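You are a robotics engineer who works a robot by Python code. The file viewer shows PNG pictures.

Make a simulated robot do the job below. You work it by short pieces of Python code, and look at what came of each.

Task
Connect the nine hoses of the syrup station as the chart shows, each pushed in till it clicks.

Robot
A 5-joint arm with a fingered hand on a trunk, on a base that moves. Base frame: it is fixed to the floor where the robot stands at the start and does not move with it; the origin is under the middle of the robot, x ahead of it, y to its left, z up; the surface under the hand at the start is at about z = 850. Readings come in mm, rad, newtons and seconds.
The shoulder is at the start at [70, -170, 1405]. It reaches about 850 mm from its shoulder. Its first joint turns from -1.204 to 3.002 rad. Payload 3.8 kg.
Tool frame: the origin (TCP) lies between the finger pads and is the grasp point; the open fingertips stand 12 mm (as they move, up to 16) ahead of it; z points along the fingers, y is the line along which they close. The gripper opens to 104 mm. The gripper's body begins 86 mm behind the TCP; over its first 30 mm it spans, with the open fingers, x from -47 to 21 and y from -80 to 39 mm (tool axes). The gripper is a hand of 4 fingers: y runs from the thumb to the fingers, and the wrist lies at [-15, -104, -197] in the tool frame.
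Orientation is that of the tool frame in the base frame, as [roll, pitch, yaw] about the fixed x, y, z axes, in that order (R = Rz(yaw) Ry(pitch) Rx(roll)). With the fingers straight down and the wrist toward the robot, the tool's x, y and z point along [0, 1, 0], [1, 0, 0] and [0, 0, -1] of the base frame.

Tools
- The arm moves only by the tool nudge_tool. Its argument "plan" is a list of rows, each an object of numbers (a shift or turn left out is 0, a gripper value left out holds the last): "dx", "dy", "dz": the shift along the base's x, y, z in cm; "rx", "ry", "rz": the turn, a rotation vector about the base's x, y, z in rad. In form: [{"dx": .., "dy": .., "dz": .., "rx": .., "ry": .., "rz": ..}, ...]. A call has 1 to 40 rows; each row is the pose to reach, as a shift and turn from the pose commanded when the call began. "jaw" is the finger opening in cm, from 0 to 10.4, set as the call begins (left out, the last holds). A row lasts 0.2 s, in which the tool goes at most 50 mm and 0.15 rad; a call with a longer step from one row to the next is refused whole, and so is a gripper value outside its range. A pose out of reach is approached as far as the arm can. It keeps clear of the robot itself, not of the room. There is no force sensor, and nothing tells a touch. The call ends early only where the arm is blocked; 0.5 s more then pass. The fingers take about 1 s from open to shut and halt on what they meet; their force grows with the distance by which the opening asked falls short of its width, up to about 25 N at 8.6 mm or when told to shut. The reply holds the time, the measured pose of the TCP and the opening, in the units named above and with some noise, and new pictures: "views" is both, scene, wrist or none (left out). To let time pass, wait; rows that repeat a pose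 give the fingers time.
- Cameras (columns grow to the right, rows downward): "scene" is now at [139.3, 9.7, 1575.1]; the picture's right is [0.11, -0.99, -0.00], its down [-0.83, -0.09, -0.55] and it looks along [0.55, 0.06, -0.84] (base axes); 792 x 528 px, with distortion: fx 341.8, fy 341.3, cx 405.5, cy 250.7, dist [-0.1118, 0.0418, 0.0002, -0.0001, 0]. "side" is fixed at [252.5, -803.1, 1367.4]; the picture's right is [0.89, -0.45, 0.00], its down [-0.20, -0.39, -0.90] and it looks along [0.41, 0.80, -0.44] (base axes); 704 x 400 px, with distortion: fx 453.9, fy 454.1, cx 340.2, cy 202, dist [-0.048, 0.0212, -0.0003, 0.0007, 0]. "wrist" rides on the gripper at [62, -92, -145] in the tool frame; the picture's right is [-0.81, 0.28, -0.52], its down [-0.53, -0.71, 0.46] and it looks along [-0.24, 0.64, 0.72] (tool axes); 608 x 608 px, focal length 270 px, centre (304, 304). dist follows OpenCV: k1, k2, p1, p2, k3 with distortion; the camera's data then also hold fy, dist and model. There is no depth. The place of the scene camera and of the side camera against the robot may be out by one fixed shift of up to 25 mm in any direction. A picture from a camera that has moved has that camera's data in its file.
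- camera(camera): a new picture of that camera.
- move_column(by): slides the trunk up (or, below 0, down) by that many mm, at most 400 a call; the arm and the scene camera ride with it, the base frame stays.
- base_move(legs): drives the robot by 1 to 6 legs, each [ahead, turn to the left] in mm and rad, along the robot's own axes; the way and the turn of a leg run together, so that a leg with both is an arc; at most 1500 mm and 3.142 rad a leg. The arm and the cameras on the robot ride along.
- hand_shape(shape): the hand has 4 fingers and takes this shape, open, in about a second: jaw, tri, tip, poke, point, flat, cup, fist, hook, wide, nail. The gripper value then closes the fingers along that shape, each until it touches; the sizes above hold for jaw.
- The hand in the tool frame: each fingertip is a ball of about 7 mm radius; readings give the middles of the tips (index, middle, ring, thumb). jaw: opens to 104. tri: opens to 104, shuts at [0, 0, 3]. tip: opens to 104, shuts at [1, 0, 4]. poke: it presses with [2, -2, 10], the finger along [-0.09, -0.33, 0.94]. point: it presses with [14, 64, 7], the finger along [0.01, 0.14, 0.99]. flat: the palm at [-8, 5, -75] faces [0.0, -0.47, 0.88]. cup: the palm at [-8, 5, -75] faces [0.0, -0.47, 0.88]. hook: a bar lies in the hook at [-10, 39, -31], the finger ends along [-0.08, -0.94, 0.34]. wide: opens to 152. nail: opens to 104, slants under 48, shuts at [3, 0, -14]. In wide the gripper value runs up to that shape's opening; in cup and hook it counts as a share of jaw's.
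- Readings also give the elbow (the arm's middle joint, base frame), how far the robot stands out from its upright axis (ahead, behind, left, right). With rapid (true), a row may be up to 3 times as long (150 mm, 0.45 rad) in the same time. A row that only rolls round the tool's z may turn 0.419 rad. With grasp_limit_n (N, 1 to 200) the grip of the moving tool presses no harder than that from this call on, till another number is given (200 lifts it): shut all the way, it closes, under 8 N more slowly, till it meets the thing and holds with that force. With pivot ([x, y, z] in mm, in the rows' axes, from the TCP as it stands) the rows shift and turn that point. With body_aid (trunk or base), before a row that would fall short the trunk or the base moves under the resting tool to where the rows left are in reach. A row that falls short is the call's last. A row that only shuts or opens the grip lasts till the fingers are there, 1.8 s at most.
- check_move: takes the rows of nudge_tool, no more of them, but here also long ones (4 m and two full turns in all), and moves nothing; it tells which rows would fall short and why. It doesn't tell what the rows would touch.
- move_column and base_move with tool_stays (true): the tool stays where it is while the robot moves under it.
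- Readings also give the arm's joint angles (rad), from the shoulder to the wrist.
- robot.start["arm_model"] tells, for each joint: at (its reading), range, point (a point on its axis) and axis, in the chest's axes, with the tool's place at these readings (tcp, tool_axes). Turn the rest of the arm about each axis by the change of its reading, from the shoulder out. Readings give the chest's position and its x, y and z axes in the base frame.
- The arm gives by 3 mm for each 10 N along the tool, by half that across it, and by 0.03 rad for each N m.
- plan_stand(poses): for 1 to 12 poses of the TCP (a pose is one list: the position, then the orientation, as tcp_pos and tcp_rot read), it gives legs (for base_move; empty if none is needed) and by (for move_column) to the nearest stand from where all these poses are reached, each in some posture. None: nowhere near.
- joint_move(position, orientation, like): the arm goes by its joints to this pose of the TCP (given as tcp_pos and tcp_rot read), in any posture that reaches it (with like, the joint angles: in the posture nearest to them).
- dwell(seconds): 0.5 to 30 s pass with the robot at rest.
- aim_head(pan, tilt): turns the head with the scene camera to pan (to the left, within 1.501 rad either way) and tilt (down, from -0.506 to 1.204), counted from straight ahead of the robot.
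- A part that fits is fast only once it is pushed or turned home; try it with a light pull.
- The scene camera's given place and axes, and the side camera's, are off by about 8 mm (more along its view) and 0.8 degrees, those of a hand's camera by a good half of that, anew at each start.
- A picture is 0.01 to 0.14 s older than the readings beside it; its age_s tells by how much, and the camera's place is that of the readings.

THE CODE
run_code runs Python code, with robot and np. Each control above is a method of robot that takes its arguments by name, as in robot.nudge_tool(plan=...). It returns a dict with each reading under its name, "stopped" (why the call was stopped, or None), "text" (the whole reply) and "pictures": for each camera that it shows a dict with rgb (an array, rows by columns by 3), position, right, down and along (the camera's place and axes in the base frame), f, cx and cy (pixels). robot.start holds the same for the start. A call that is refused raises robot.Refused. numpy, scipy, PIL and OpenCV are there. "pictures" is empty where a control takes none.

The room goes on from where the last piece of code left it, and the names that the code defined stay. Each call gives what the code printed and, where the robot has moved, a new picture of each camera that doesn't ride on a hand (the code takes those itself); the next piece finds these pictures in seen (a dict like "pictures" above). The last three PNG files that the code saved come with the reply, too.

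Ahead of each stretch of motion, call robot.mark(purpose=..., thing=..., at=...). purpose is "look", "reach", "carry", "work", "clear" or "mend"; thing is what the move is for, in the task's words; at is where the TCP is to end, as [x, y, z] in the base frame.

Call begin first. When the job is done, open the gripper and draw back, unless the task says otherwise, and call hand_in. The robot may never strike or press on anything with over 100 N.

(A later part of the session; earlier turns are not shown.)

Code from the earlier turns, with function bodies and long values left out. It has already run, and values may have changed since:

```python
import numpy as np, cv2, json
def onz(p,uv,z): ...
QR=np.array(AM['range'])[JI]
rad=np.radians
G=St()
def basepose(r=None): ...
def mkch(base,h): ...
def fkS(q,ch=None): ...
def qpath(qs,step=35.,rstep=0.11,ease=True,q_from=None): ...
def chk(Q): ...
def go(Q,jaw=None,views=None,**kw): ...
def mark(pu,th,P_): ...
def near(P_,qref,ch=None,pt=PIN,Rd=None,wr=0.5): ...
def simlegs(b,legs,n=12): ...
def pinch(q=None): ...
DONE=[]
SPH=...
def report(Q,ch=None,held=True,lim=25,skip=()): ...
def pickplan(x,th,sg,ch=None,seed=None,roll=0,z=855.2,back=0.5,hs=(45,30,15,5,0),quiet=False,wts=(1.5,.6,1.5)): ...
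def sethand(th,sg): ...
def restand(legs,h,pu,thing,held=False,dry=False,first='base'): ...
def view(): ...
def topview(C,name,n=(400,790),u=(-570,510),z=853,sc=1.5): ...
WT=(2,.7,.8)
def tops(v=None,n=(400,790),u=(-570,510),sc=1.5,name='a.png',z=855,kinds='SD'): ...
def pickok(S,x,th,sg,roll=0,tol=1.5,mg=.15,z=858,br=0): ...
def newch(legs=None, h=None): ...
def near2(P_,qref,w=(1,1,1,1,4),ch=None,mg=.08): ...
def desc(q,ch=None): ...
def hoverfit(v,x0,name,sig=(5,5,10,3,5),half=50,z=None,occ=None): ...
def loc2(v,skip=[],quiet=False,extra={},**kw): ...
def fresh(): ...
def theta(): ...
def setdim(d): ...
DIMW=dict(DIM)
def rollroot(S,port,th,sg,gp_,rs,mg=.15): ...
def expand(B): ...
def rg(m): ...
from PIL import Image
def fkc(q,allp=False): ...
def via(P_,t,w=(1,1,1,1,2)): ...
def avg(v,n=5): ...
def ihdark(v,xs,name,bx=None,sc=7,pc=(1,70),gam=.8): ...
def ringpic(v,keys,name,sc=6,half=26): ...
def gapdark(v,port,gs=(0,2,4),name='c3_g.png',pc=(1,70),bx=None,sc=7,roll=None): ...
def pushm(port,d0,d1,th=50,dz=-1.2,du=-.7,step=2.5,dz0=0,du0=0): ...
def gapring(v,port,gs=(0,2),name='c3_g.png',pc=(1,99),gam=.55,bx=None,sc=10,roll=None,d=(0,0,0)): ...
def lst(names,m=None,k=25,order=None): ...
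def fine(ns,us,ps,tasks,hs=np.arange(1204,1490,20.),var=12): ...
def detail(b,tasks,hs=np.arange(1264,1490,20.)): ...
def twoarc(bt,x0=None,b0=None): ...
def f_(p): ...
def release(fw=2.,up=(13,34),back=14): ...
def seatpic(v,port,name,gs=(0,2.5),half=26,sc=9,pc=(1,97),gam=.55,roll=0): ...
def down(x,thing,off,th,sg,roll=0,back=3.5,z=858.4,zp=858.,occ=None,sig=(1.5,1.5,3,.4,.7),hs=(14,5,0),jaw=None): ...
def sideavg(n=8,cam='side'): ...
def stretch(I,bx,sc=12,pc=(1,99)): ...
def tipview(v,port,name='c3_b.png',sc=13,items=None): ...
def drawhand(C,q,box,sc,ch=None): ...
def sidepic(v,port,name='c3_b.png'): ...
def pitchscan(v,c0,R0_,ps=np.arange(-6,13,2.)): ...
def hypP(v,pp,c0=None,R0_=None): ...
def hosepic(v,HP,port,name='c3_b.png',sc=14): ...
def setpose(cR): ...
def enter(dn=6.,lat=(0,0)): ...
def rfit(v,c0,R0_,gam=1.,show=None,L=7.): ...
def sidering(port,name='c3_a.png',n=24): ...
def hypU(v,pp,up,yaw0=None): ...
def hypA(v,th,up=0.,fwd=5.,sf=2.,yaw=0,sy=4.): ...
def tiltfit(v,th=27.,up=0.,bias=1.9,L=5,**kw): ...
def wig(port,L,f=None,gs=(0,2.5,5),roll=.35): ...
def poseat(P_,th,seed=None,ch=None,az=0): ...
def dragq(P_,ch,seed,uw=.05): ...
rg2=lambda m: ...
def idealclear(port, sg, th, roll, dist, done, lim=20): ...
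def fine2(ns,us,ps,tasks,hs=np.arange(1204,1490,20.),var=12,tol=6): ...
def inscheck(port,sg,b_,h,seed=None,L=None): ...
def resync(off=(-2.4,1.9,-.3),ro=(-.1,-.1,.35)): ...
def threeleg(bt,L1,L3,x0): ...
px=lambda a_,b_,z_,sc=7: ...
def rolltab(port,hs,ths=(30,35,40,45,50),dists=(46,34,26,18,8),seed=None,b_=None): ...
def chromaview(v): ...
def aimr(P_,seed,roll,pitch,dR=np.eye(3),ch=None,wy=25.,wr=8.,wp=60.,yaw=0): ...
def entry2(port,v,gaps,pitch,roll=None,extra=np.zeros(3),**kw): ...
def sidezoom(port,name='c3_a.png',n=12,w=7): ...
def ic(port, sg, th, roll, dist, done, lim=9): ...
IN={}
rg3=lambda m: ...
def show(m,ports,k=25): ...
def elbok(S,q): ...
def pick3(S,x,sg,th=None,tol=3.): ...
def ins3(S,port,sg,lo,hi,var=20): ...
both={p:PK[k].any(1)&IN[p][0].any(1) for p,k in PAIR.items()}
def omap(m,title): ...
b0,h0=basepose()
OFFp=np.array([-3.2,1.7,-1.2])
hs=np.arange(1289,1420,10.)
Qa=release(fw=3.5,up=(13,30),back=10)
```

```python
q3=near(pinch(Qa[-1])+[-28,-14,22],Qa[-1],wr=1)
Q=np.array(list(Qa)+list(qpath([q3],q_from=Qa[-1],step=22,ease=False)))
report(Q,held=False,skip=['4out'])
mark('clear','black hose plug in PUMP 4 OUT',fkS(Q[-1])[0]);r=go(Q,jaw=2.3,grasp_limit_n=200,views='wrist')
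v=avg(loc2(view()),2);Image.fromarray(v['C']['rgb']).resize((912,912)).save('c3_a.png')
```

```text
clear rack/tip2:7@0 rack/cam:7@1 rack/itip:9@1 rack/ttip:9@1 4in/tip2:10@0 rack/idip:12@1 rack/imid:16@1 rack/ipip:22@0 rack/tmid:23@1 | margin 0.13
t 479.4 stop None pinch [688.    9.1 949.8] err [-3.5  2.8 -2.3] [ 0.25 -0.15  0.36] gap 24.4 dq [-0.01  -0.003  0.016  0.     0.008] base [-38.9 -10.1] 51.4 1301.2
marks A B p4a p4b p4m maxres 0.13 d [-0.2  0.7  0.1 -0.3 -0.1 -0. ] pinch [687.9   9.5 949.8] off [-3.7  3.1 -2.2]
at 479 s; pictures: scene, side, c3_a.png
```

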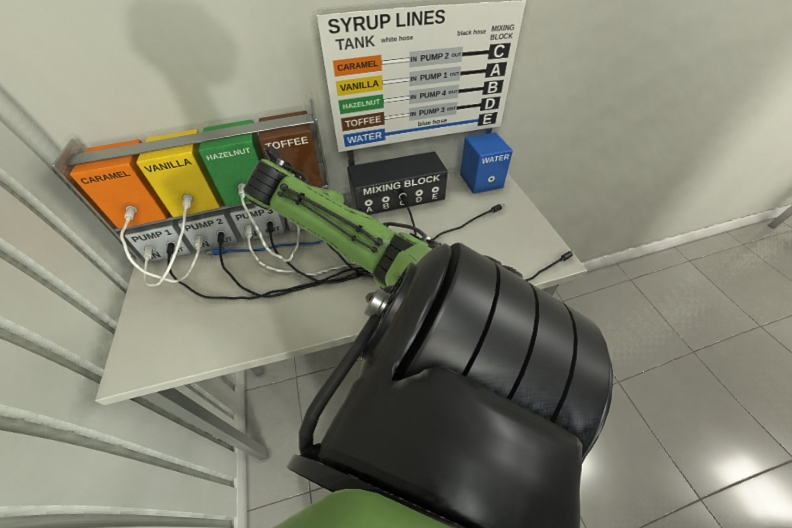

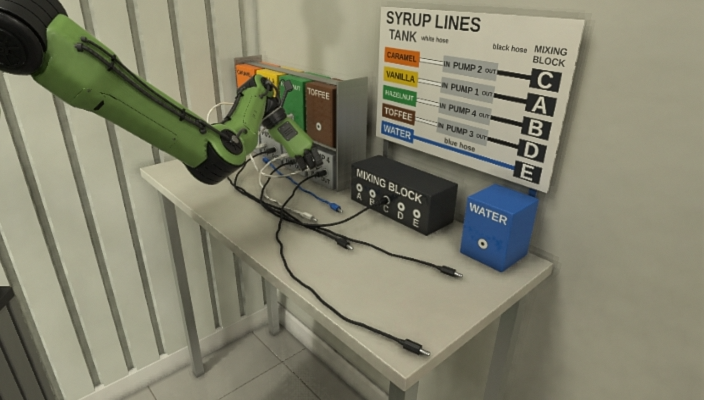

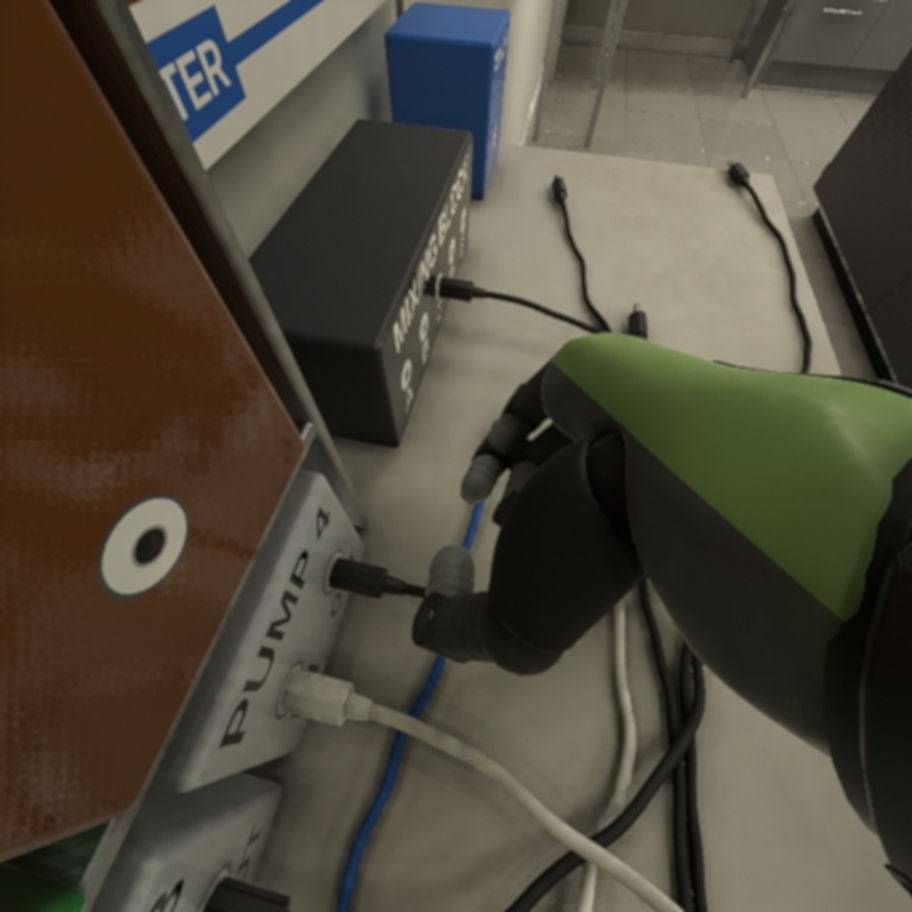

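```python
tops(None,name='c3_a.png',kinds='D',n=(420,790),u=(-560,300),sc=1.6,z=855)
tops(None,name='c3_b.png',kinds='S',n=(420,790),u=(-560,500),sc=1.3,z=855)
Cs_=sideavg(6);Image.fromarray(stretch(Cs_['avg'],(215,140,400,270),7,(0,100))).save('c3_c.png')
```

```text
at 479 s; pictures: c3_a.png, c3_b.png, c3_c.png
```

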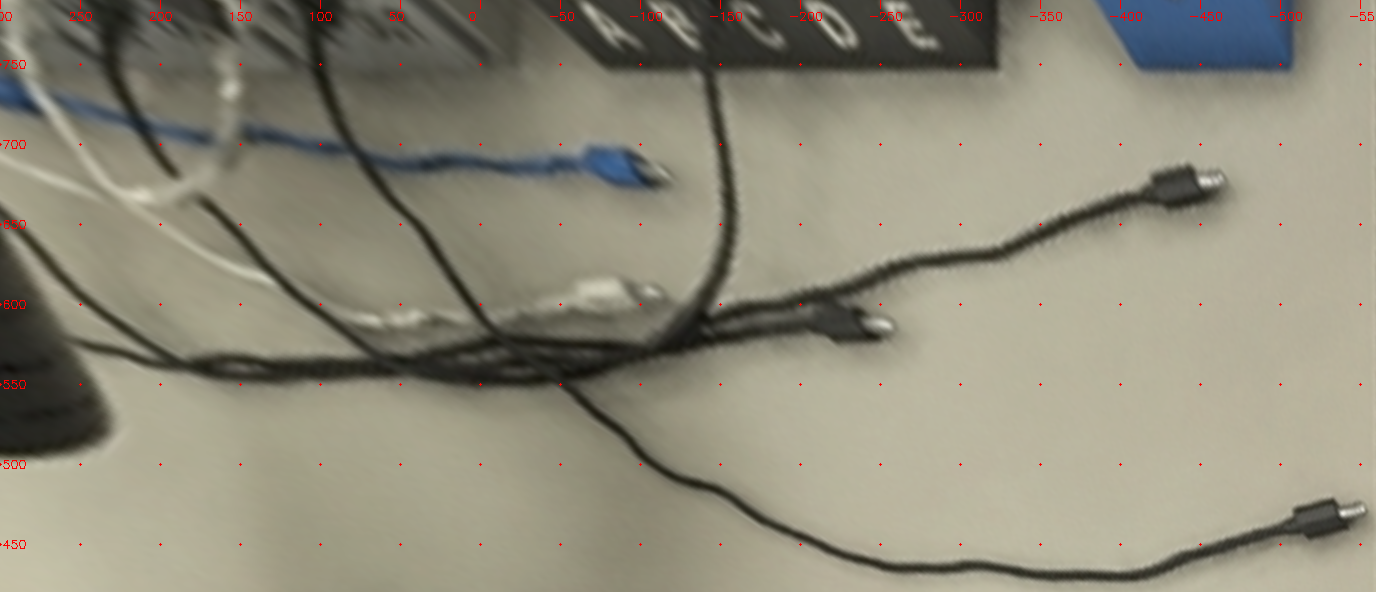

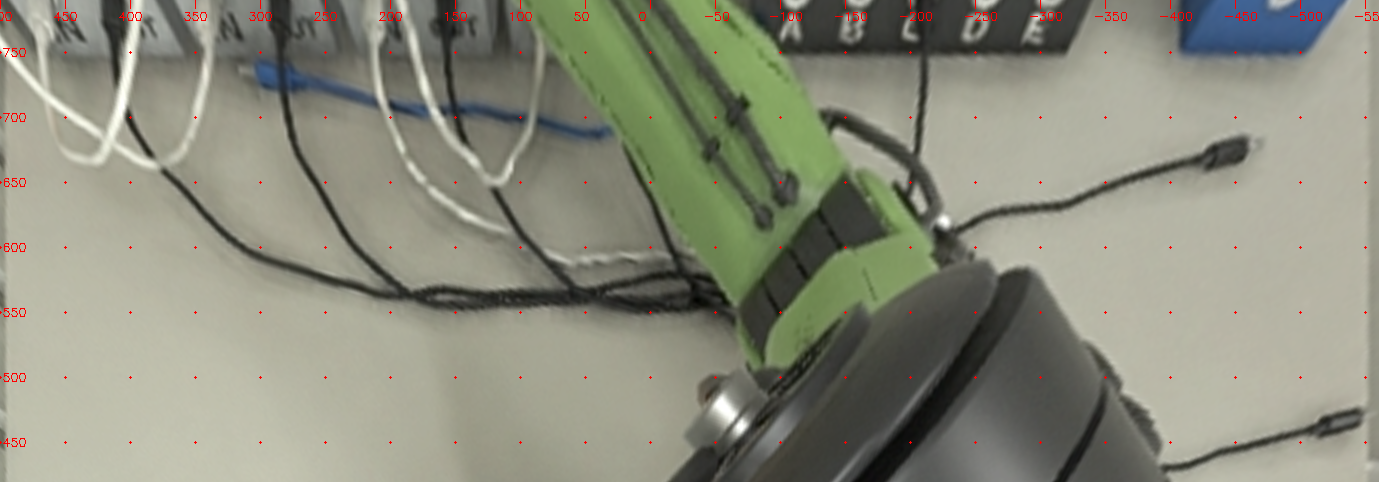

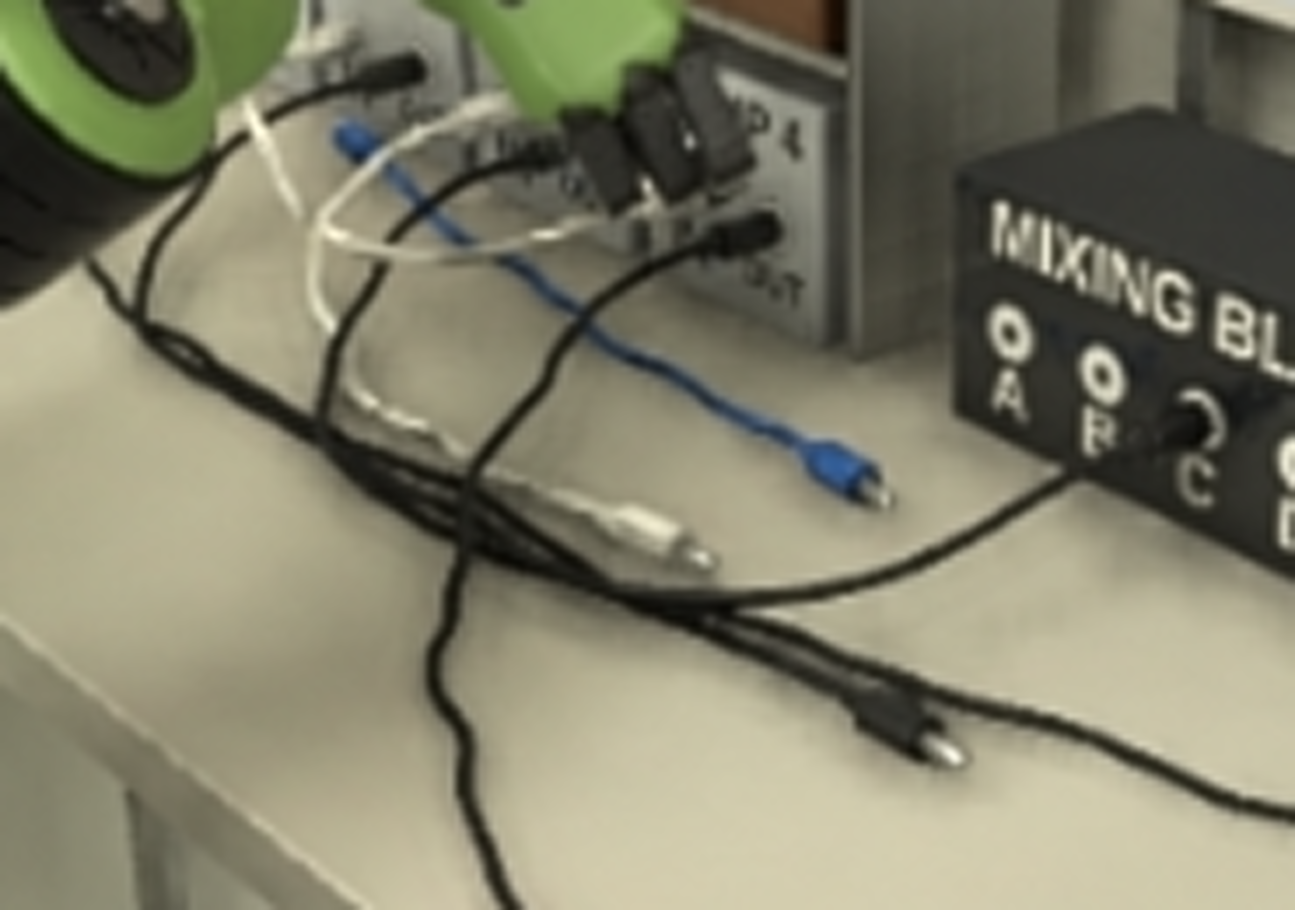

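```python
setdim(DIMW);sethand(50,-1);xw=np.array([605,-77,-83.])
b0=basepose()[0]
for hd in (70,72,74,76,78,80):
    print('heading',hd)
    rolltab('tof',(1440,1450,1460,1470,1480,1488),ths=(25,30,37,50),dists=(46,34,20,8),seed=np.array([-.6,1.3,1.2,.1,.6]),b_=(b0[0],b0[1],hd))
```

```text
heading 70
1440  | th25:   8 -10 -20! -21! | th30:  15!  20!  20!  21! | th37:  20!  24  24!  24! | th50:  27  23  19  15
1450  | th25:  -4 -20! -21! -21! | th30:   6  -3 -20! -20! | th37:  14   8   1  -8 | th50:  23  20  16  13
1460  | th25: -16 -21! -21! -22! | th30:  -0 -10 -21! -21! | th37:   9   4  -4 -19 | th50:  20  17  14  10
1470  | th25: -21! -22! -22! -22! | th30:  -6 -21! -21! -21! | th37:   5  -0  -9 -19! | th50:  18  15  12   8
1480  | th25: -22! -22! -22! -22! | th30: -14 -21! -21! -21! | th37:   1  -4 -19! -19! | th50:  16  14  10   6
1488  | th25: -22! -22! -22! -22! | th30: -21! -21! -21! -20! | th37:  -2  -8 -19! -18! | th50:  15  12   8   4
heading 72
1440  | th25:  13!   7 -16! -17! | th30:  16!  17!   4 -16 | th37:  22!  22!  24!  24! | th50:  33!  32!  32!  32!
1450  | th25:   9  -5 -17! -17! | th30:  18!  21!  21!  21! | th37:  23!  24!  24!  24! | th50:  28  25  21  18
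1460  | th25:  -1 -17! -18! -18! | th30:   8   0 -17! -17! | th37:  16  10   4  -4 | th50:  24  22  18  15
1470  | th25: -11 -18! -18! -18! | th30:   2  -6 -17! -17! | th37:  11   6  -1 -12 | th50:  22  20  16  13
1480  | th25: -18! -19! -19! -19! | th30:  -3 -18! -18! -17! | th37:   7   2  -6 -15! | th50:  20  18  14  11
1488  | th25: -19! -19! -19! -19! | th30:  -8 -18! -18! -17! | th37:   4  -1 -12 -15! | th50:  19  16  13   9
heading 74
1440  | th25:  15!  15!   1 -13! | th30:  18!  18!  19!   2 | th37:  24!  23!  23!  24! | th50:  35!  34!  33!  32!
1450  | th25:  17!   8 -13! -14! | th30:  20!  20!  21!  21! | th37:  24!  24!  24!  24! | th50:  34!  31  26  22
1460  | th25:   9  -3 -14! -15! | th30:  19   9  -2 -14! | th37:  25!  17  10   4 | th50:  29  26  23  20
1470  | th25:   0 -15! -15! -15! | th30:   9   2 -14! -14! | th37:  16  12   6  -1 | th50:  26  24  20  17
1480  | th25:  -8 -15! -15! -16! | th30:   4  -4 -14! -14! | th37:  12   8   2  -9 | th50:  24  21  18  15
1488  | th25: -16! -16! -16! -16! | th30:  -0 -11 -15! -14! | th37:   9   5  -2 -12! | th50:  22  20  17  13
heading 76
1440  | th25:  17!  17!  18  -9! | th30:  19!  19!  20!  12 | th37:  23!  23!  24!  24! | th50:  36!  35!  34!  33!
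1450  | th25:  18!  18!   1 -10! | th30:  20!  20!  15   3 | th37:  25!  24!  24!  16 | th50:  35!  34!  32  27
1460  | th25:  19!   7 -11! -11! | th30:  21!  17   6 -11 | th37:  25!  25!  16  10 | th50:  34  31  27  24
1470  | th25:   9  -2 -12! -12! | th30:  16   9  -1 -11! | th37:  22  17  11   5 | th50:  30  27  24  21
1480  | th25:   1 -12! -12! -12! | th30:  10   4 -12! -11! | th37:  17  13   7   0 | th50:  27  25  22  19
1488  | th25:  -5 -13! -13! -13! | th30:   6  -1 -12! -12! | th37:  14  10   4  -5 | th50:  26  23  20  17
heading 78
1440  | th25:  17!  17!  18!   6 | th30:  18!  19!  20!  20! | th37:  21!  22!  23!  24! | th50:  38!  37!  35!  34!
1450  | th25:  17!  18!  11  -7! | th30:  19!  20!  21!  11 | th37:  24!  24!  24!  23 | th50:  37!  36!  34!  32
1460  | th25:  18!  16   1  -8! | th30:  20!  21!  13   3 | th37:  25!  25!  22  16 | th50:  36!  35!  31  28
1470  | th25:  16   7  -9!  -9! | th30:  21!  15   6  -8! | th37:  25!  23  16  11 | th50:  33  31  28  25
1480  | th25:   8  -2 -10! -10! | th30:  15   9  -0  -9! | th37:  22  18  12   6 | th50:  30  28  25  23
1488  | th25:   3 -10! -10! -10! | th30:  11   5  -9!  -9! | th37:  18  15   9   3 | th50:  29  27  24  21
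heading 80
1440  | th25:  16!  17!  18!  17 | th30:  18!  19!  20!  20! | th37:  20!  21!  23!  23! | th50:  40!  39!  37!  35!
1450  | th25:  17!  18!  19!   3 | th30:  19!  20!  20!  18 | th37:  22!  23!  24!  25! | th50:  38!  37!  36!  34!
1460  | th25:  18!  19!   9  -5! | th30:  20!  21!  19  10 | th37:  25!  25!  25!  21 | th50:  37!  36!  35!  31
1470  | th25:  19!  13  -1  -6! | th30:  21!  21  12   2 | th37:  26!  25!  21  15 | th50:  36!  34  31  28
1480  | th25:  14   6  -7!  -7! | th30:  20  14   6  -6! | th37:  26  22  16  11 | th50:  33  31  28  26
1488  | th25:   9  -1  -7!  -7! | th30:  16  10   1  -6! | th37:  22  18  13   8 | th50:  31  29  27  24
at 479 s; pictures: none, as the robot has not moved
```

```python
import itertools,time
t0=time.time()
Sg=np.array([[n_,u_,rad(hd),h] for n_ in range(-130,111,20) for u_ in range(-260,41,20) for hd in range(52,105,4) for h in range(1379,1490,10)])
pts=((51,-22),(51,-5),(37,-5),(30,-3),(24,-3),(24,14),(38,14));rs=np.arange(-35,43,7.)*-1
Rg=np.full((len(Sg),len(pts)),np.nan);idx=np.arange(len(Sg))
for j,(th_,g_) in enumerate(pts):
    ra,qa=rollroot(Sg[idx],'tof',th_,-1,g_,rs);Rg[idx,j]=ra;m=~np.isnan(ra)&(qa[:,2]>.55)&elbok(Sg[idx],qa);idx=idx[m];print(j,len(idx))
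pt_=np.ptp(Rg[idx],axis=1);print(time.time()-t0,np.percentile(pt_,(0,10,50)) if len(idx) else None)
hsP=np.arange(1150,1490,10.)
for i in idx[np.argsort(pt_)][:60]:
    S_=np.c_[np.tile(Sg[i,:3],(len(hsP),1)),hsP];ok=pick3(S_,xw,-1,50,tol=2.)
    print(Sg[i,:2],round(np.degrees(Sg[i,2])),Sg[i,3],Rg[i].round(),'pick h',hsP[ok])
```

```text
0 12499
1 11520
2 7813
3 5363
4 3488
5 3161
6 3009
1.1496777534484863 [ 5.22 16.28 25.44]
[  10. -220.] 52 1379.0 [37. 36. 38. 40. 41. 41. 37.] pick h []
[  10. -220.] 52 1389.0 [36. 35. 38. 40. 41. 41. 37.] pick h []
[  10. -220.] 52 1399.0 [36. 35. 38. 39. 40. 41. 37.] pick h []
[  10. -200.] 52 1439.0 [37. 36. 39. 41. 42. 42. 39.] pick h []
[  10. -220.] 52 1409.0 [36. 34. 38. 39. 40. 40. 37.] pick h []
[  10. -240.] 56 1399.0 [37. 36. 39. 41. 41. 42. 39.] pick h []
[  30. -220.] 52 1379.0 [35. 34. 38. 39. 41. 41. 36.] pick h []
[  30. -220.] 52 1389.0 [35. 34. 37. 39. 41. 40. 36.] pick h []
[  30. -220.] 52 1399.0 [35. 33. 37. 39. 41. 40. 36.] pick h []
[  30. -200.] 52 1439.0 [36. 34. 39. 41. 42. 42. 37.] pick h []
[  30. -240.] 56 1399.0 [36. 34. 39. 41. 42. 42. 38.] pick h []
[  30. -220.] 52 1409.0 [34. 33. 37. 39. 40. 40. 36.] pick h []
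[  30. -200.] 52 1449.0 [35. 34. 38. 40. 42. 42. 37.] pick h []
[  30. -240.] 52 1379.0 [32. 31. 35. 37. 39. 38. 34.] pick h []
[  30. -220.] 52 1419.0 [34. 32. 37. 39. 40. 40. 36.] pick h []
[  30. -200.] 52 1459.0 [35. 33. 38. 40. 41. 41. 37.] pick h []
[  30. -240.] 56 1409.0 [35. 34. 39. 40. 42. 42. 37.] pick h []
[  30. -260.] 56 1379.0 [33. 32. 37. 39. 40. 40. 35.] pick h []
[  30. -240.] 52 1389.0 [32. 30. 35. 37. 39. 38. 34.] pick h []
[  30. -220.] 52 1429.0 [33. 32. 37. 39. 40. 40. 35.] pick h []
[  30. -200.] 52 1469.0 [35. 33. 38. 40. 41. 41. 37.] pick h []
[  30. -240.] 56 1419.0 [35. 33. 38. 40. 42. 42. 37.] pick h []
[  30. -240.] 52 1399.0 [32. 30. 35. 37. 39. 38. 34.] pick h []
[  30. -220.] 52 1439.0 [33. 31. 36. 38. 40. 40. 35.] pick h []
[  30. -200.] 52 1479.0 [34. 32. 38. 40. 41. 41. 36.] pick h []
[  30. -260.] 56 1389.0 [33. 31. 37. 38. 40. 40. 35.] pick h []
[  50. -220.] 52 1379.0 [34. 32. 37. 39. 40. 40. 35.] pick h []
[  30. -240.] 52 1409.0 [31. 30. 35. 37. 38. 38. 33.] pick h []
[  30. -220.] 52 1449.0 [33. 31. 36. 38. 40. 40. 35.] pick h []
[  30. -240.] 56 1429.0 [34. 33. 38. 40. 41. 41. 37.] pick h []
[  30. -260.] 56 1399.0 [33. 31. 36. 38. 40. 40. 35.] pick h []
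[  30. -240.] 52 1419.0 [31. 29. 35. 37. 38. 38. 33.] pick h []
[  30. -260.] 52 1379.0 [29. 28. 33. 35. 37. 36. 31.] pick h []
[  50. -220.] 52 1389.0 [33. 31. 36. 39. 40. 40. 35.] pick h []
[  30. -260.] 56 1409.0 [32. 31. 36. 38. 40. 40. 35.] pick h []
[  50. -200.] 52 1429.0 [35. 33. 38. 40. 42. 41. 36.] pick h []
[  30. -240.] 56 1439.0 [34. 32. 38. 40. 41. 41. 36.] pick h []
[  50. -220.] 52 1399.0 [33. 31. 36. 38. 40. 40. 35.] pick h []
[  30. -240.] 56 1449.0 [33. 32. 37. 39. 41. 41. 36.] pick h []
[  50. -200.] 52 1439.0 [34. 32. 38. 40. 42. 41. 36.] pick h []
[  70. -200.] 52 1389.0 [34. 32. 38. 40. 42. 41. 36.] pick h []
[  50. -220.] 52 1409.0 [32. 31. 36. 38. 40. 40. 34.] pick h []
[  50. -240.] 52 1379.0 [31. 29. 34. 36. 38. 38. 32.] pick h []
[  50. -200.] 52 1449.0 [34. 32. 37. 40. 42. 41. 36.] pick h []
[  50. -220.] 52 1419.0 [32. 30. 36. 38. 40. 40. 34.] pick h []
[  70. -200.] 52 1399.0 [34. 32. 38. 40. 42. 41. 36.] pick h []
[  50. -240.] 52 1389.0 [30. 28. 34. 36. 38. 38. 32.] pick h []
[  50. -200.] 52 1459.0 [33. 31. 37. 39. 41. 41. 36.] pick h []
[  50. -220.] 52 1429.0 [32. 30. 36. 38. 40. 39. 34.] pick h []
[  70. -200.] 52 1409.0 [33. 31. 37. 40. 42. 41. 35.] pick h []
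[  50. -240.] 52 1399.0 [30. 28. 34. 36. 38. 38. 32.] pick h []
[  50. -260.] 56 1379.0 [32. 30. 36. 38. 40. 40. 34.] pick h []
[  70. -220.] 52 1379.0 [32. 30. 35. 38. 40. 39. 33.] pick h []
[  50. -200.] 52 1469.0 [33. 31. 37. 39. 41. 41. 35.] pick h []
[  50. -220.] 52 1439.0 [31. 29. 35. 38. 40. 39. 34.] pick h []
[  50. -240.] 52 1409.0 [29. 28. 34. 36. 38. 38. 32.] pick h []
[  70. -200.] 52 1419.0 [33. 31. 37. 39. 42. 41. 35.] pick h []
[  50. -200.] 52 1479.0 [32. 30. 37. 39. 41. 41. 35.] pick h []
[  50. -260.] 56 1389.0 [31. 29. 36. 38. 40. 40. 34.] pick h []
[  50. -240.] 56 1419.0 [33. 31. 37. 40. 42. 41. 36.] pick h []
at 479 s; pictures: none, as the robot has not moved
```

```python
m=(np.nanmax(Rg[idx],axis=1)<=30)&(np.nanmin(Rg[idx],axis=1)>=-14);ii=idx[m];print(len(ii));out=[]
cache={}
for i in ii:
    key=tuple(Sg[i,:3])
    if key not in cache:
        S_=np.c_[np.tile(Sg[i,:3],(len(hsP),1)),hsP];cache[key]=hsP[pick3(S_,xw,-1,50,tol=3.)]
    if len(cache[key]): out.append((np.ptp(Rg[i]),i))
print(len(out))
seenb=set()
for p_,i in sorted(out):
    key=tuple(Sg[i,:3])
    if key in seenb: continue
    seenb.add(key);print(Sg[i,:2],round(np.degrees(Sg[i,2])),Sg[i,3],Rg[i].round(),'pick h',cache[key])
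    if len(seenb)>45: break
```

```text
1398
265
[  50. -220.] 92 1489.0 [24. 25. 17. 14. 11. 14. 18.] pick h [1370.]
[  50. -260.] 96 1489.0 [22. 23. 15. 12.  9. 12. 16.] pick h [1370. 1380.]
[  30. -260.] 96 1479.0 [21. 22. 14. 11.  8. 11. 16.] pick h [1360. 1370. 1380. 1390.]
[  10. -260.] 92 1449.0 [17. 19. 11.  8.  4. 10. 15.] pick h [1340. 1350.]
[  30. -240.] 96 1489.0 [24. 25. 16. 13. 10. 13. 18.] pick h [1380. 1390. 1400.]
[  10. -260.] 96 1469.0 [20. 22. 14. 10.  6. 10. 17.] pick h [1370. 1380. 1390.]
[  10. -240.] 96 1479.0 [23. 24. 16. 12.  8. 12. 19.] pick h [1380. 1390. 1400.]
[  30. -200.] 88 1479.0 [22. 24. 14. 11.  8. 11. 17.] pick h [1350.]
[  30. -240.] 92 1479.0 [21. 22. 13.  9.  6.  9. 15.] pick h [1360.]
[  10. -220.] 96 1489.0 [25. 26. 17. 14. 10. 14. 20.] pick h [1390. 1400. 1410.]
[  30. -220.] 92 1489.0 [23. 24. 15. 11.  8. 11. 17.] pick h [1350. 1360. 1370.]
[ -10. -260.] 92 1439.0 [16. 18. 10.  6.  1.  8. 15.] pick h [1330. 1340. 1350. 1360.]
[  10. -180.] 84 1459.0 [20. 22. 13.  9.  5. 10. 16.] pick h [1330.]
[  10. -220.] 88 1459.0 [18. 20. 11.  8.  3.  8. 14.] pick h [1340.]
[  30. -180.] 88 1489.0 [25. 26. 16. 13.  9. 13. 19.] pick h [1350. 1360.]
[  10. -200.] 88 1469.0 [21. 23. 14. 10.  6. 10. 17.] pick h [1330. 1340. 1350.]
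[  10. -160.] 84 1469.0 [23. 24. 15. 12.  7. 13. 19.] pick h [1320. 1330. 1340.]
[  10. -260.] 100 1489.0 [23. 24. 15. 11.  7. 11. 18.] pick h [1400. 1410. 1420. 1430.]
[  10. -240.] 92 1469.0 [19. 21. 12.  8.  4.  8. 15.] pick h [1350. 1360. 1370.]
[  30. -140.] 84 1489.0 [26. 28. 18. 14. 11. 15. 20.] pick h [1340. 1350.]
[  10. -180.] 88 1479.0 [23. 25. 16. 12.  8. 12. 19.] pick h [1350. 1360. 1370.]
[  10. -220.] 92 1479.0 [22. 23. 14. 10.  6. 10. 17.] pick h [1360. 1370. 1380.]
[  10. -120.] 80 1469.0 [24. 26. 17. 13.  8. 15. 20.] pick h [1320. 1330.]
[  10. -140.] 84 1479.0 [25. 27. 17. 14.  9. 14. 21.] pick h [1340. 1350.]
[ -10. -260.] 96 1459.0 [19. 21. 12.  8.  3.  9. 16.] pick h [1370. 1380. 1390.]
[  10. -200.] 92 1489.0 [24. 25. 16. 12.  8. 12. 19.] pick h [1370. 1380. 1390.]
[  30. -100.] 80 1489.0 [28. 29. 19. 15. 11. 16. 22.] pick h [1320. 1330.]
[ -10. -240.] 96 1469.0 [21. 23. 15. 10.  5. 10. 18.] pick h [1390. 1400. 1410.]
[  10. -160.] 88 1489.0 [26. 27. 18. 14.  9. 14. 21.] pick h [1360. 1370. 1380.]
[ -10. -220.] 88 1449.0 [17. 19. 10.  6.  1.  6. 14.] pick h [1330. 1340. 1350.]
[ -10. -200.] 84 1439.0 [16. 18.  9.  5. -1.  6. 14.] pick h [1320.]
[  10. -100.] 80 1479.0 [26. 28. 18. 15. 10. 15. 22.] pick h [1330. 1340.]
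[ -10. -180.] 84 1449.0 [18. 21. 12.  8.  2.  9. 16.] pick h [1320. 1330. 1340.]
[ -10. -240.] 88 1439.0 [14. 16.  7.  3. -3.  3. 11.] pick h [1320. 1330.]
[ -10. -200.] 88 1459.0 [20. 22. 12.  8.  3.  9. 17.] pick h [1340. 1350. 1360.]
[  10. -120.] 84 1489.0 [27. 29. 19. 15. 10. 15. 22.] pick h [1350. 1360.]
[ -10. -240.] 92 1459.0 [18. 20. 10.  6.  1.  6. 14.] pick h [1350. 1360. 1370.]
[ -10. -160.] 80 1439.0 [17. 19. 10.  6.  0.  8. 16.] pick h [1310.]
[ -10. -160.] 84 1459.0 [21. 23. 14. 10.  4. 11. 19.] pick h [1330. 1340. 1350.]
[ -10. -180.] 88 1469.0 [22. 24. 15. 10.  5. 11. 19.] pick h [1350. 1360. 1370.]
[ -10. -200.] 96 1489.0 [26. 27. 18. 14.  8. 13. 22.] pick h [1400. 1410. 1420. 1430.]
[ -10. -220.] 92 1469.0 [20. 22. 13.  8.  3.  8. 16.] pick h [1360. 1370. 1380.]
[ -10. -260.] 100 1479.0 [21. 23. 14.  9.  3.  9. 17.] pick h [1410. 1420. 1430.]
[ -10. -160.] 88 1479.0 [24. 26. 17. 12.  7. 12. 20.] pick h [1360. 1370. 1380.]
[ -10. -200.] 92 1479.0 [23. 24. 15. 10.  5. 10. 18.] pick h [1370. 1380. 1390. 1400.]
[ -10. -240.] 100 1489.0 [23. 25. 15. 11.  5. 10. 19.] pick h [1420. 1430. 1440.]
at 479 s; pictures: none, as the robot has not moved
```

```python
bt=(-5,-180,86)
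rolltab('tof',(1445,1455,1465,1475,1485),ths=(20,25,30,37,50),dists=(46,34,20,8),seed=np.array([-.6,1.3,1.2,.1,.6]),b_=bt)
for h in (1325,1335,1345,1355,1365):
    ch=mkch([bt[0],bt[1],rad(bt[2])],h);qs=pickplan(xw,50,-1,ch=ch,seed=np.array([-.55,.92,1.4,-1.43,1.17]),roll=-3,z=858.2,back=7,hs=(34,0),wts=WT)
for L1,L3 in ((-30,-30),(-20,-50),(-40,-60),(0,0)):
    legs=threeleg(bt,L1,L3,[.9,-100,-.3]);print(legs,np.degrees(simlegs(basepose()[0],legs)[:,2].max()).round())
print(twoarc(bt,x0=[-60,1.,-120,-.4]))
```

```text
1445  | th20:  13!   6  -3 -10 | th25:  14!  14!   4  -2 | th30:  15!  15!   9   3 | th37:  17!  17!  13   9 | th50:  22  20  18  16
1455  | th20:   5  -1  -8 -16 | th25:  12   5  -1  -6 | th30:  15!   9   4  -0 | th37:  17  12   8   5 | th50:  19  18  16  15
1465  | th20:  -0  -5 -12 -23! | th25:   4   0  -5 -10 | th30:   7   4   0  -3 | th37:  11   8   6   3 | th50:  18  16  15  13
1475  | th20:  -5  -9 -18 -23! | th25:   0  -3  -8 -14 | th30:   4   1  -2  -6 | th37:   8   6   4   1 | th50:  17  16  14  13
1485  | th20:  -8 -13 -24! -23! | th25:  -3  -6 -11 -22 | th30:   1  -1  -5  -9 | th37:   6   4   2  -1 | th50:  16  15  13  12
pick q [-0.41  0.89  1.53 -1.79  1.13] err roll,pitch,yaw [0.3 2.  0.4] 0.06
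pick q [-0.41  0.87  1.51 -1.75  1.15] err roll,pitch,yaw [0.1 0.5 0.1] 0.02
pick q [-0.4   0.86  1.48 -1.72  1.16] err roll,pitch,yaw [-0.1 -1.  -0.2] 0.03
pick q [-0.4   0.84  1.46 -1.68  1.18] err roll,pitch,yaw [-0.4 -2.4 -0.7] 0.07
pick q [-0.39  0.83  1.43 -1.65  1.19] err roll,pitch,yaw [-0.6 -3.9 -1.1] 0.12
[[-30, np.float64(0.982)], [np.float64(-117.5), 0], [-30, np.float64(-0.378)]] 108.0
[[-20, np.float64(0.976)], [np.float64(-106.4), 0], [-50, np.float64(-0.372)]] 107.0
[[-40, np.float64(1.061)], [np.float64(-79.3), 0], [-60, np.float64(-0.457)]] 112.0
[[0, np.float64(0.871)], [np.float64(-173.2), 0], [0, np.float64(-0.267)]] 101.0
[[-74.145, 1.372], [-109.316, -0.768]]
at 479 s; pictures: none, as the robot has not moved
```

```python
legs=[[0,.871],[-173.2,0],[0,-.267]];hP=1338
chP=mkch([bt[0],bt[1],rad(bt[2])],hP)
qs=pickplan(xw,50,-1,ch=chP,seed=np.array([-.55,.92,1.4,-1.43,1.17]),roll=-3,z=858.2,back=7,hs=(120,70,34,0),wts=WT)
for q in qs: print(desc(q,chP))
qh=qs[0];print(G.q, desc(qh))
ch1=mkch(basepose()[0],hP)
print(desc(G.q,ch1))
q1=near(pinch(G.q)+[-50,-40,37+15],G.q*.8+qh*.2,ch=ch1,wr=.1)
Q=qpath([q1,qh],step=45,rstep=.13);report(Q,ch1,held=False,lim=40);print(len(Q))
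for q in Q[::2]: print(desc(q,ch1))
restand(legs,hP,'reach','x',dry=qh,first='col')
bs=simlegs(basepose()[0],legs);mx=[]
for b_ in bs:
    p_,R=fkS(qh,mkch(b_,hP));P_=SPH[:,:3]@R.T+p_;mx.append([(P_[:,0]+SPH[:,3]).max(),(P_[:,1]+SPH[:,3]).max(),(P_[:,2]-SPH[:,3]).min()])
print(np.max(mx,0),np.min(mx,0))
```

```text
pick q [-0.41  0.87  1.5  -1.74  1.15] err roll,pitch,yaw [0.  0.1 0. ] 0.0
q [-0.68  1.15  1.89 -1.99  1.11] pinch [605. -70. 977.] az -68 el 15 roll -6 cam [452.  26. 965.] wrist [ 435.   27. 1056.] elbow [ 474. -208. 1212.]
q [-0.43  0.97  1.64 -1.98  1.05] pinch [604. -70. 928.] az -82 el 9 roll -4 cam [482.  63. 935.] wrist [ 470.   60. 1026.] elbow [ 444. -195. 1150.]
q [-0.42  0.92  1.58 -1.86  1.11] pinch [604. -70. 892.] az -82 el 4 roll -4 cam [482.  61. 914.] wrist [ 473.   50. 1005.] elbow [ 433. -199. 1137.]
q [-0.41  0.87  1.5  -1.74  1.15] pinch [604. -70. 858.] az -82 el 0 roll -2 cam [484.  60. 894.] wrist [478.  42. 984.] elbow [ 423. -200. 1125.]
[ 0.38  0.7   1.42 -1.88  2.46] q [-0.68  1.15  1.89 -1.99  1.11] pinch [ 525. -265.  940.] az -102 el 15 roll -6 cam [ 455. -100.  929.] wrist [ 441.  -89. 1019.] elbow [ 339. -305. 1175.]
q [ 0.38  0.7   1.42 -1.88  2.46] pinch [692.   6. 989.] az 130 el -73 roll 10 cam [ 685.   76. 1155.] wrist [ 594.   86. 1157.] elbow [ 385. -101. 1107.]
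clear  | margin 0.02
20
q [ 0.35  0.71  1.46 -1.89  2.43] pinch [687.   3. 992.] az 135 el -74 roll 9 cam [ 678.   76. 1157.] wrist [ 587.   83. 1158.] elbow [ 383. -109. 1107.]
q [ 0.22  0.77  1.65 -1.94  2.31] pinch [ 664.  -11. 1006.] az 171 el -76 roll 2 cam [ 643.   79. 1161.] wrist [ 552.   71. 1164.] elbow [ 373. -144. 1107.]
q [ 0.09  0.83  1.76 -1.97  2.16] pinch [ 639.  -38. 1002.] az -148 el -70 roll -6 cam [ 614.   73. 1142.] wrist [ 525.   52. 1154.] elbow [ 364. -179. 1112.]
q [-0.04  0.88  1.8  -1.97  2.01] pinch [621. -75. 988.] az -133 el -59 roll -13 cam [ 595.   58. 1108.] wrist [ 511.   30. 1134.] elbow [ 356. -208. 1122.]
q [-0.16  0.94  1.83 -1.98  1.87] pinch [ 603. -110.  977.] az -125 el -46 roll -19 cam [ 575.   39. 1075.] wrist [ 498.    9. 1116.] elbow [ 349. -233. 1134.]
q [-0.27  0.98  1.85 -1.98  1.72] pinch [ 585. -144.  971.] az -120 el -34 roll -22 cam [ 552.   17. 1045.] wrist [ 486.  -12. 1101.] elbow [ 345. -254. 1149.]
q [-0.38  1.03  1.87 -1.98  1.57] pinch [ 568. -176.  968.] az -116 el -21 roll -22 cam [ 529.   -8. 1018.] wrist [ 474.  -32. 1087.] elbow [ 341. -272. 1165.]
q [-0.48  1.07  1.88 -1.99  1.42] pinch [ 552. -208.  968.] az -112 el -8 roll -19 cam [504. -36. 995.] wrist [ 462.  -51. 1075.] elbow [ 339. -286. 1181.]
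q [-0.58  1.11  1.89 -1.99  1.27] pinch [ 538. -237.  971.] az -107 el 3 roll -14 cam [480. -67. 978.] wrist [ 452.  -70. 1065.] elbow [ 339. -296. 1197.]
q [-0.66  1.14  1.89 -1.99  1.14] pinch [ 528. -261.  976.] az -103 el 13 roll -8 cam [459. -94. 967.] wrist [ 443.  -86. 1057.] elbow [ 339. -303. 1209.]
restand clear {} end [  -4.94 -179.96] 86.0
[640.58 361.2  949.36] [545.3  -34.33 949.36]
at 479 s; pictures: none, as the robot has not moved
```

```python
qh=near2([560,-70,950],qs[1]+[0,0,0,.15,0],w=(1,1,1,2,2),ch=chP,mg=.15);print(desc(qh,chP))
q1=near2(pinch(G.q)+[-55,-45,37+5],G.q*.75+qh*.25,ch=ch1,mg=.13);print(desc(q1,ch1))
Q=qpath([q1,qh],step=45,rstep=.13);report(Q,ch1,held=False,lim=40);print(len(Q))
print([int(min((fkS(q,ch1)[0]+SPH[:,:3]@fkS(q,ch1)[1].T)[:,2]-SPH[:,3])) for q in Q])
mx=[]
for b_ in bs:
    p_,R=fkS(qh,mkch(b_,hP));P_=SPH[:,:3]@R.T+p_;mx.append([(P_[:,0]+SPH[:,3]).max(),(P_[:,1]+SPH[:,3]).max(),(P_[:,2]-SPH[:,3]).min()])
print(np.max(mx,0),np.min(mx,0))
restand(legs,hP,'reach','x',dry=qh,first='col')
```

```text
q [-0.8   1.14  2.04 -1.86  1.02] pinch [561. -69. 948.] az -53 el 12 roll 5 cam [392.  -7. 965.] wrist [ 394.   -2. 1057.] elbow [ 471. -225. 1218.]
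q [ 0.01  0.86  1.81 -1.88  2.1 ] pinch [637. -38. 994.] az -136 el -69 roll -8 cam [ 596.   74. 1129.] wrist [ 512.   41. 1142.] elbow [ 357. -196. 1116.]
clear  | margin 0.13
21
[980, 984, 989, 992, 989, 981, 972, 964, 957, 951, 946, 942, 939, 937, 936, 936, 936, 938, 939, 939, 939]
[594.59 322.29 939.5 ] [503.72 -34.96 939.5 ]
restand clear {} end [  -4.94 -179.96] 86.0
at 479 s; pictures: none, as the robot has not moved
```

```python
qh=near2([578,-78,930],qs[1]+[0,0,0,.1,0],w=(2,1,1,1,2),ch=chP,mg=.1);print(desc(qh,chP))
q1=near2(pinch(G.q)+[-55,-45,37+5],G.q*.72+qh*.28,ch=ch1,mg=.11);print(desc(q1,ch1))
Q=qpath([q1,qh],step=45,rstep=.13);report(Q,ch1,held=False,lim=40);print(len(Q))
zs=[int(min((fkS(q,ch1)[0]+SPH[:,:3]@fkS(q,ch1)[1].T)[:,2]-SPH[:,3])) for q in Q];print(zs)
mx=[]
for b_ in bs:
    p_,R=fkS(qh,mkch(b_,hP));P_=SPH[:,:3]@R.T+p_;mx.append([(P_[:,0]+SPH[:,3]).max(),(P_[:,1]+SPH[:,3]).max(),(P_[:,2]-SPH[:,3]).min()])
print(np.max(mx,0),np.min(mx,0))
if min(zs)>905 and np.max(mx,0)[0]<618:
    THING='white hose plug for TOFFEE'
    restand(None,hP,'reach',THING);newch(h=hP)
    s_=chk(Q);print(s_)
    if 'every row' in s_:
        mark('reach',THING,fkS(Q[-1])[0]);go(Q)
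        restand(legs,None,'reach',THING);newch(legs=True)
```

```text
q [-0.62  1.02  1.85 -1.91  1.01] pinch [579. -77. 928.] az -67 el 11 roll 1 cam [429.  22. 941.] wrist [ 427.   24. 1033.] elbow [ 451. -222. 1176.]
q [ 0.03  0.85  1.79 -1.9   2.05] pinch [637. -38. 994.] az -136 el -67 roll -8 cam [ 600.   77. 1128.] wrist [ 516.   44. 1144.] elbow [ 359. -191. 1114.]
clear  | margin 0.1
20
[981, 986, 992, 996, 994, 985, 972, 960, 950, 941, 934, 929, 925, 922, 920, 919, 919, 920, 920, 920]
[618.35 355.26 920.2 ] [528.72 -32.91 920.2 ]
at 479 s; pictures: none, as the robot has not moved
```

```python
THING='white hose plug for TOFFEE'
restand(None,hP,'reach',THING);newch(h=hP)
s_=chk(Q);print(s_)
if 'every row' in s_:
    mark('reach',THING,fkS(Q[-1])[0]);go(Q)
    restand(legs,None,'reach',THING);newch(legs=True)
    v=avg(fresh(),2);Image.fromarray(v['C']['rgb']).resize((912,912)).save('c3_a.png')
```

```text
restand clear {} end [-38.9  -10.13] 51.4
t 480.4 stop None pinch [688.8  10.3 986.9] err [-2.8  4.  34.8] [ 0.27 -0.03  0.36] gap 24.4 dq [-0.008 -0.005  0.014 -0.002  0.006] base [-38.9 -10.1] 51.4 1301.2
stand [-38.9 -10.1] 51.4 1336.0 raw [ -39.7  -10.2 1336. ]
every row is in reach
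t 484.8 stop None pinch [ 497.  -254.2  927. ] err [-3.5  2.9  0.8] [ 0.34  0.14 -0.17] gap 24.4 dq [ 0.002 -0.005  0.009 -0.009  0.001] base [-38.9 -10.1] 51.4 1336.0
restand clear {} end [  -4.94 -179.96] 86.0
t 489.6 stop None pinch [574.6 -79.4 925.1] err [ 82.2 179.2  -1.1] [ 0.18  0.2  33.92] gap 24.4 dq [ 0.004 -0.005  0.007 -0.009  0.001] base [-38.9 -10.1] 51.4 1336.0
stand [  -6.2 -178.4] 85.6 1336.0 raw [  -6.2 -178.4 1336.9]
marks tof p4a p4b p4m p4i lB maxres 0.17 d [ 0.3 -1.1  1.   0.5 -0.2 -1.3] pinch [576.2 -79.7 926.3] off [-2.5 -0.2  0.2]
at 490 s; pictures: scene, side, c3_a.png
```

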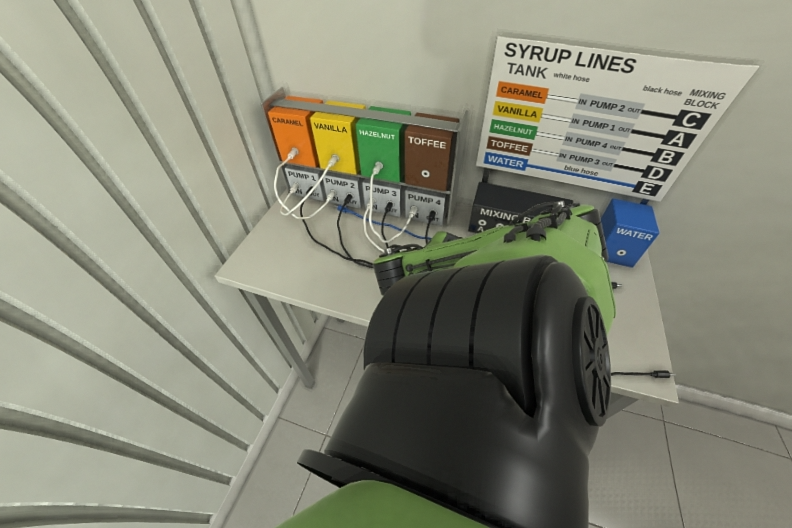

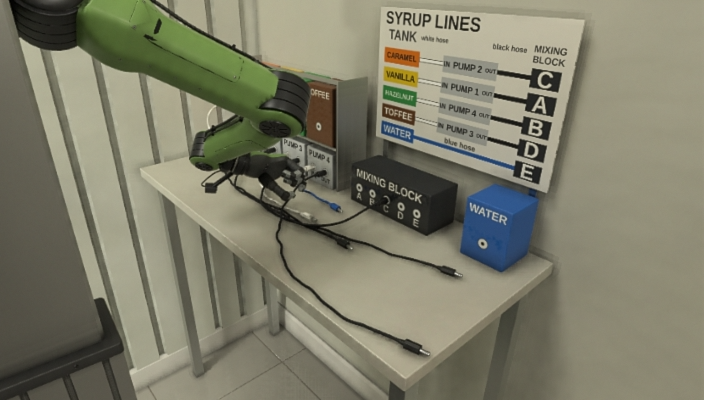

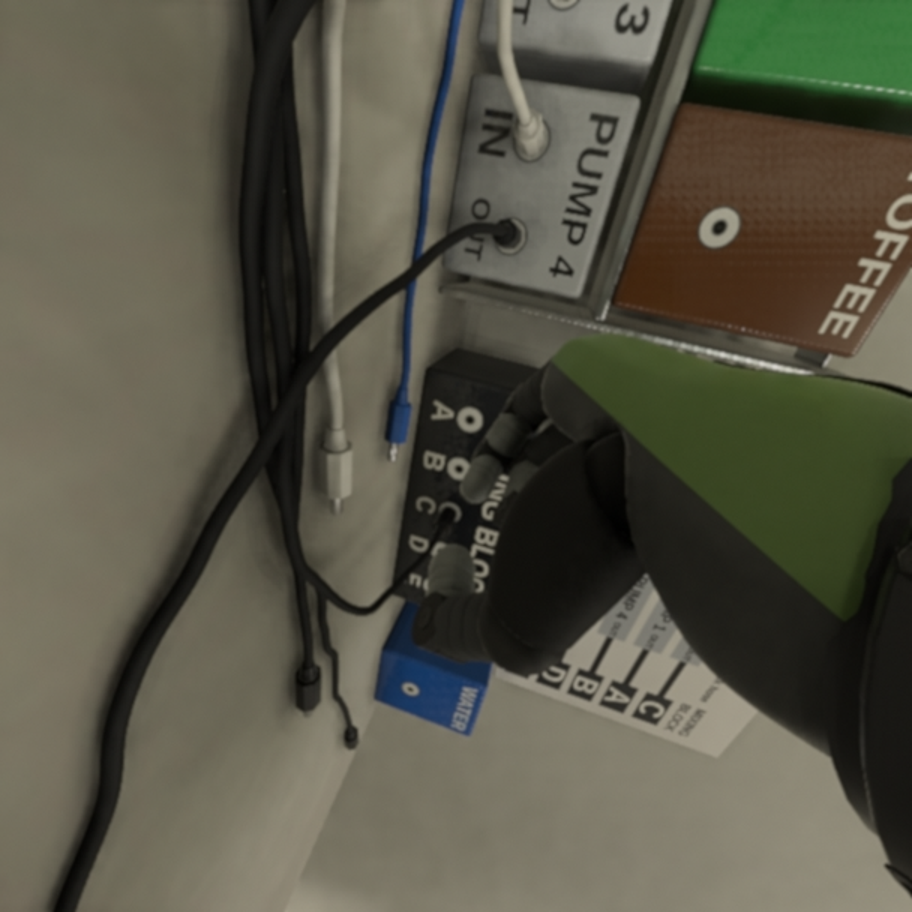

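```python
p0=onz(v['C'],(337/1.5,470/1.5),858.2);print(p0)
x,g=hoverfit(v,[p0[0],p0[1],-83],'c3_a.png',z=858.2,half=40)
im=topview(v['C'],None,n=(530,660),u=(-160,60),sc=5,z=854);Image.fromarray(im).save('c3_b.png')
Cs_=sideavg(6);print(Cs_.keys())
```

```text
[602.59 -90.64 858.2 ]
table fit [ 587.7  -87.3 -105.2  857.3    5.8    0.3] 244.4
dict_keys(['position', 'right', 'down', 'along', 'f', 'cx', 'cy', 'fy', 'dist', 'model', 'age_s', 'rgb', 'avg'])
at 490 s; pictures: c3_a.png, c3_b.png
```

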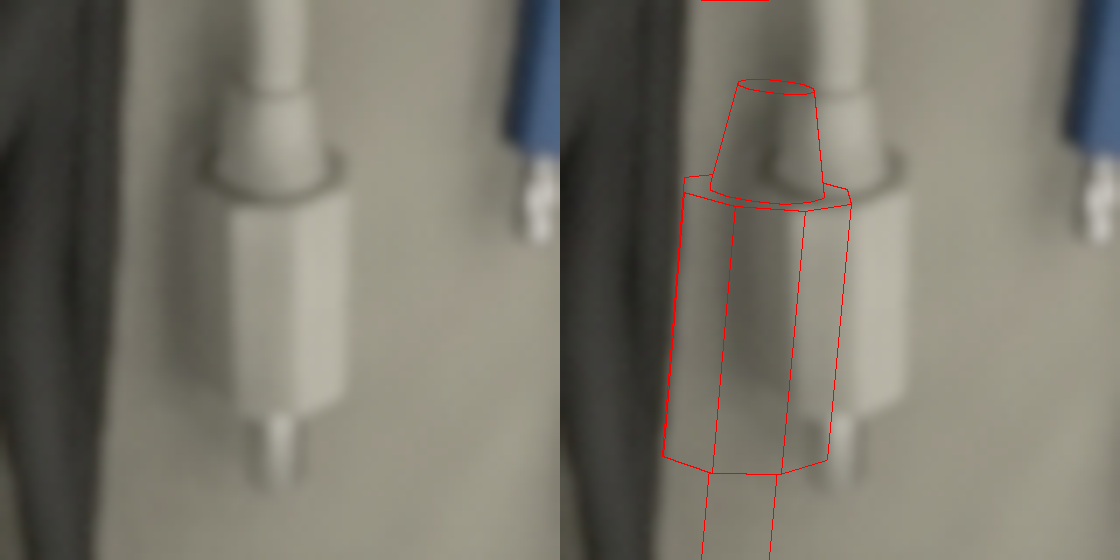

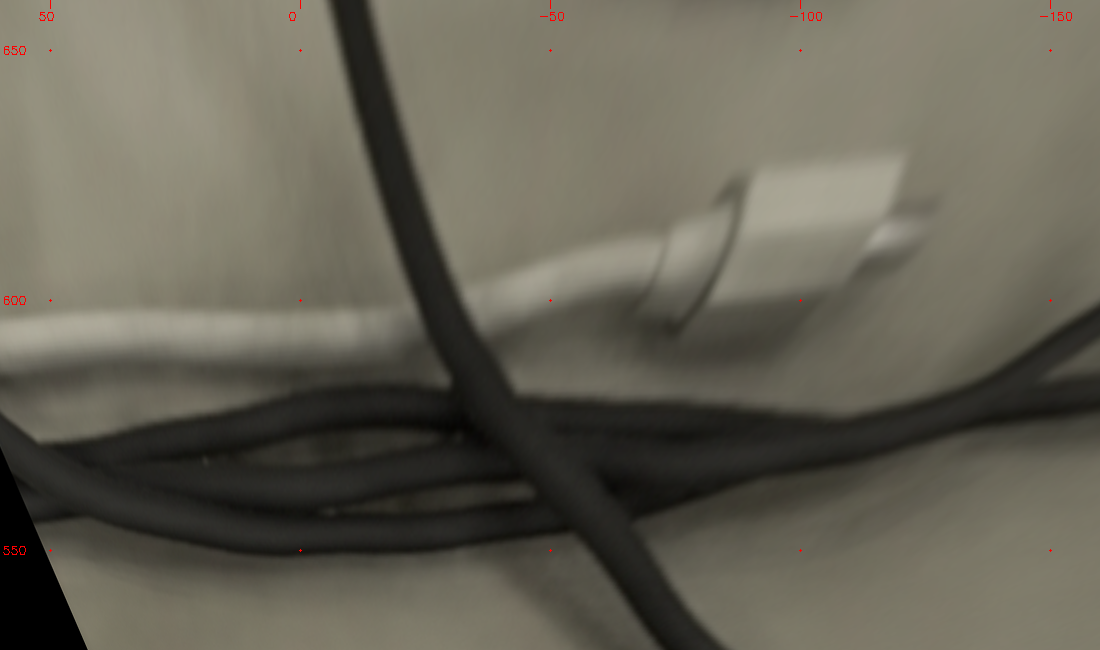

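```python
x,g=hoverfit(v,[603,-89,-80],'c3_a.png',z=858.2,half=32,sig=(2,2,4,.4,1))
print(x)
```

```text
table fit [600.9 -88.8 -86.6 858.    0.5   0.4] 167.7
[600.94 -88.81 -86.63 857.97   0.49   0.37]
at 490 s; pictures: c3_a.png
```

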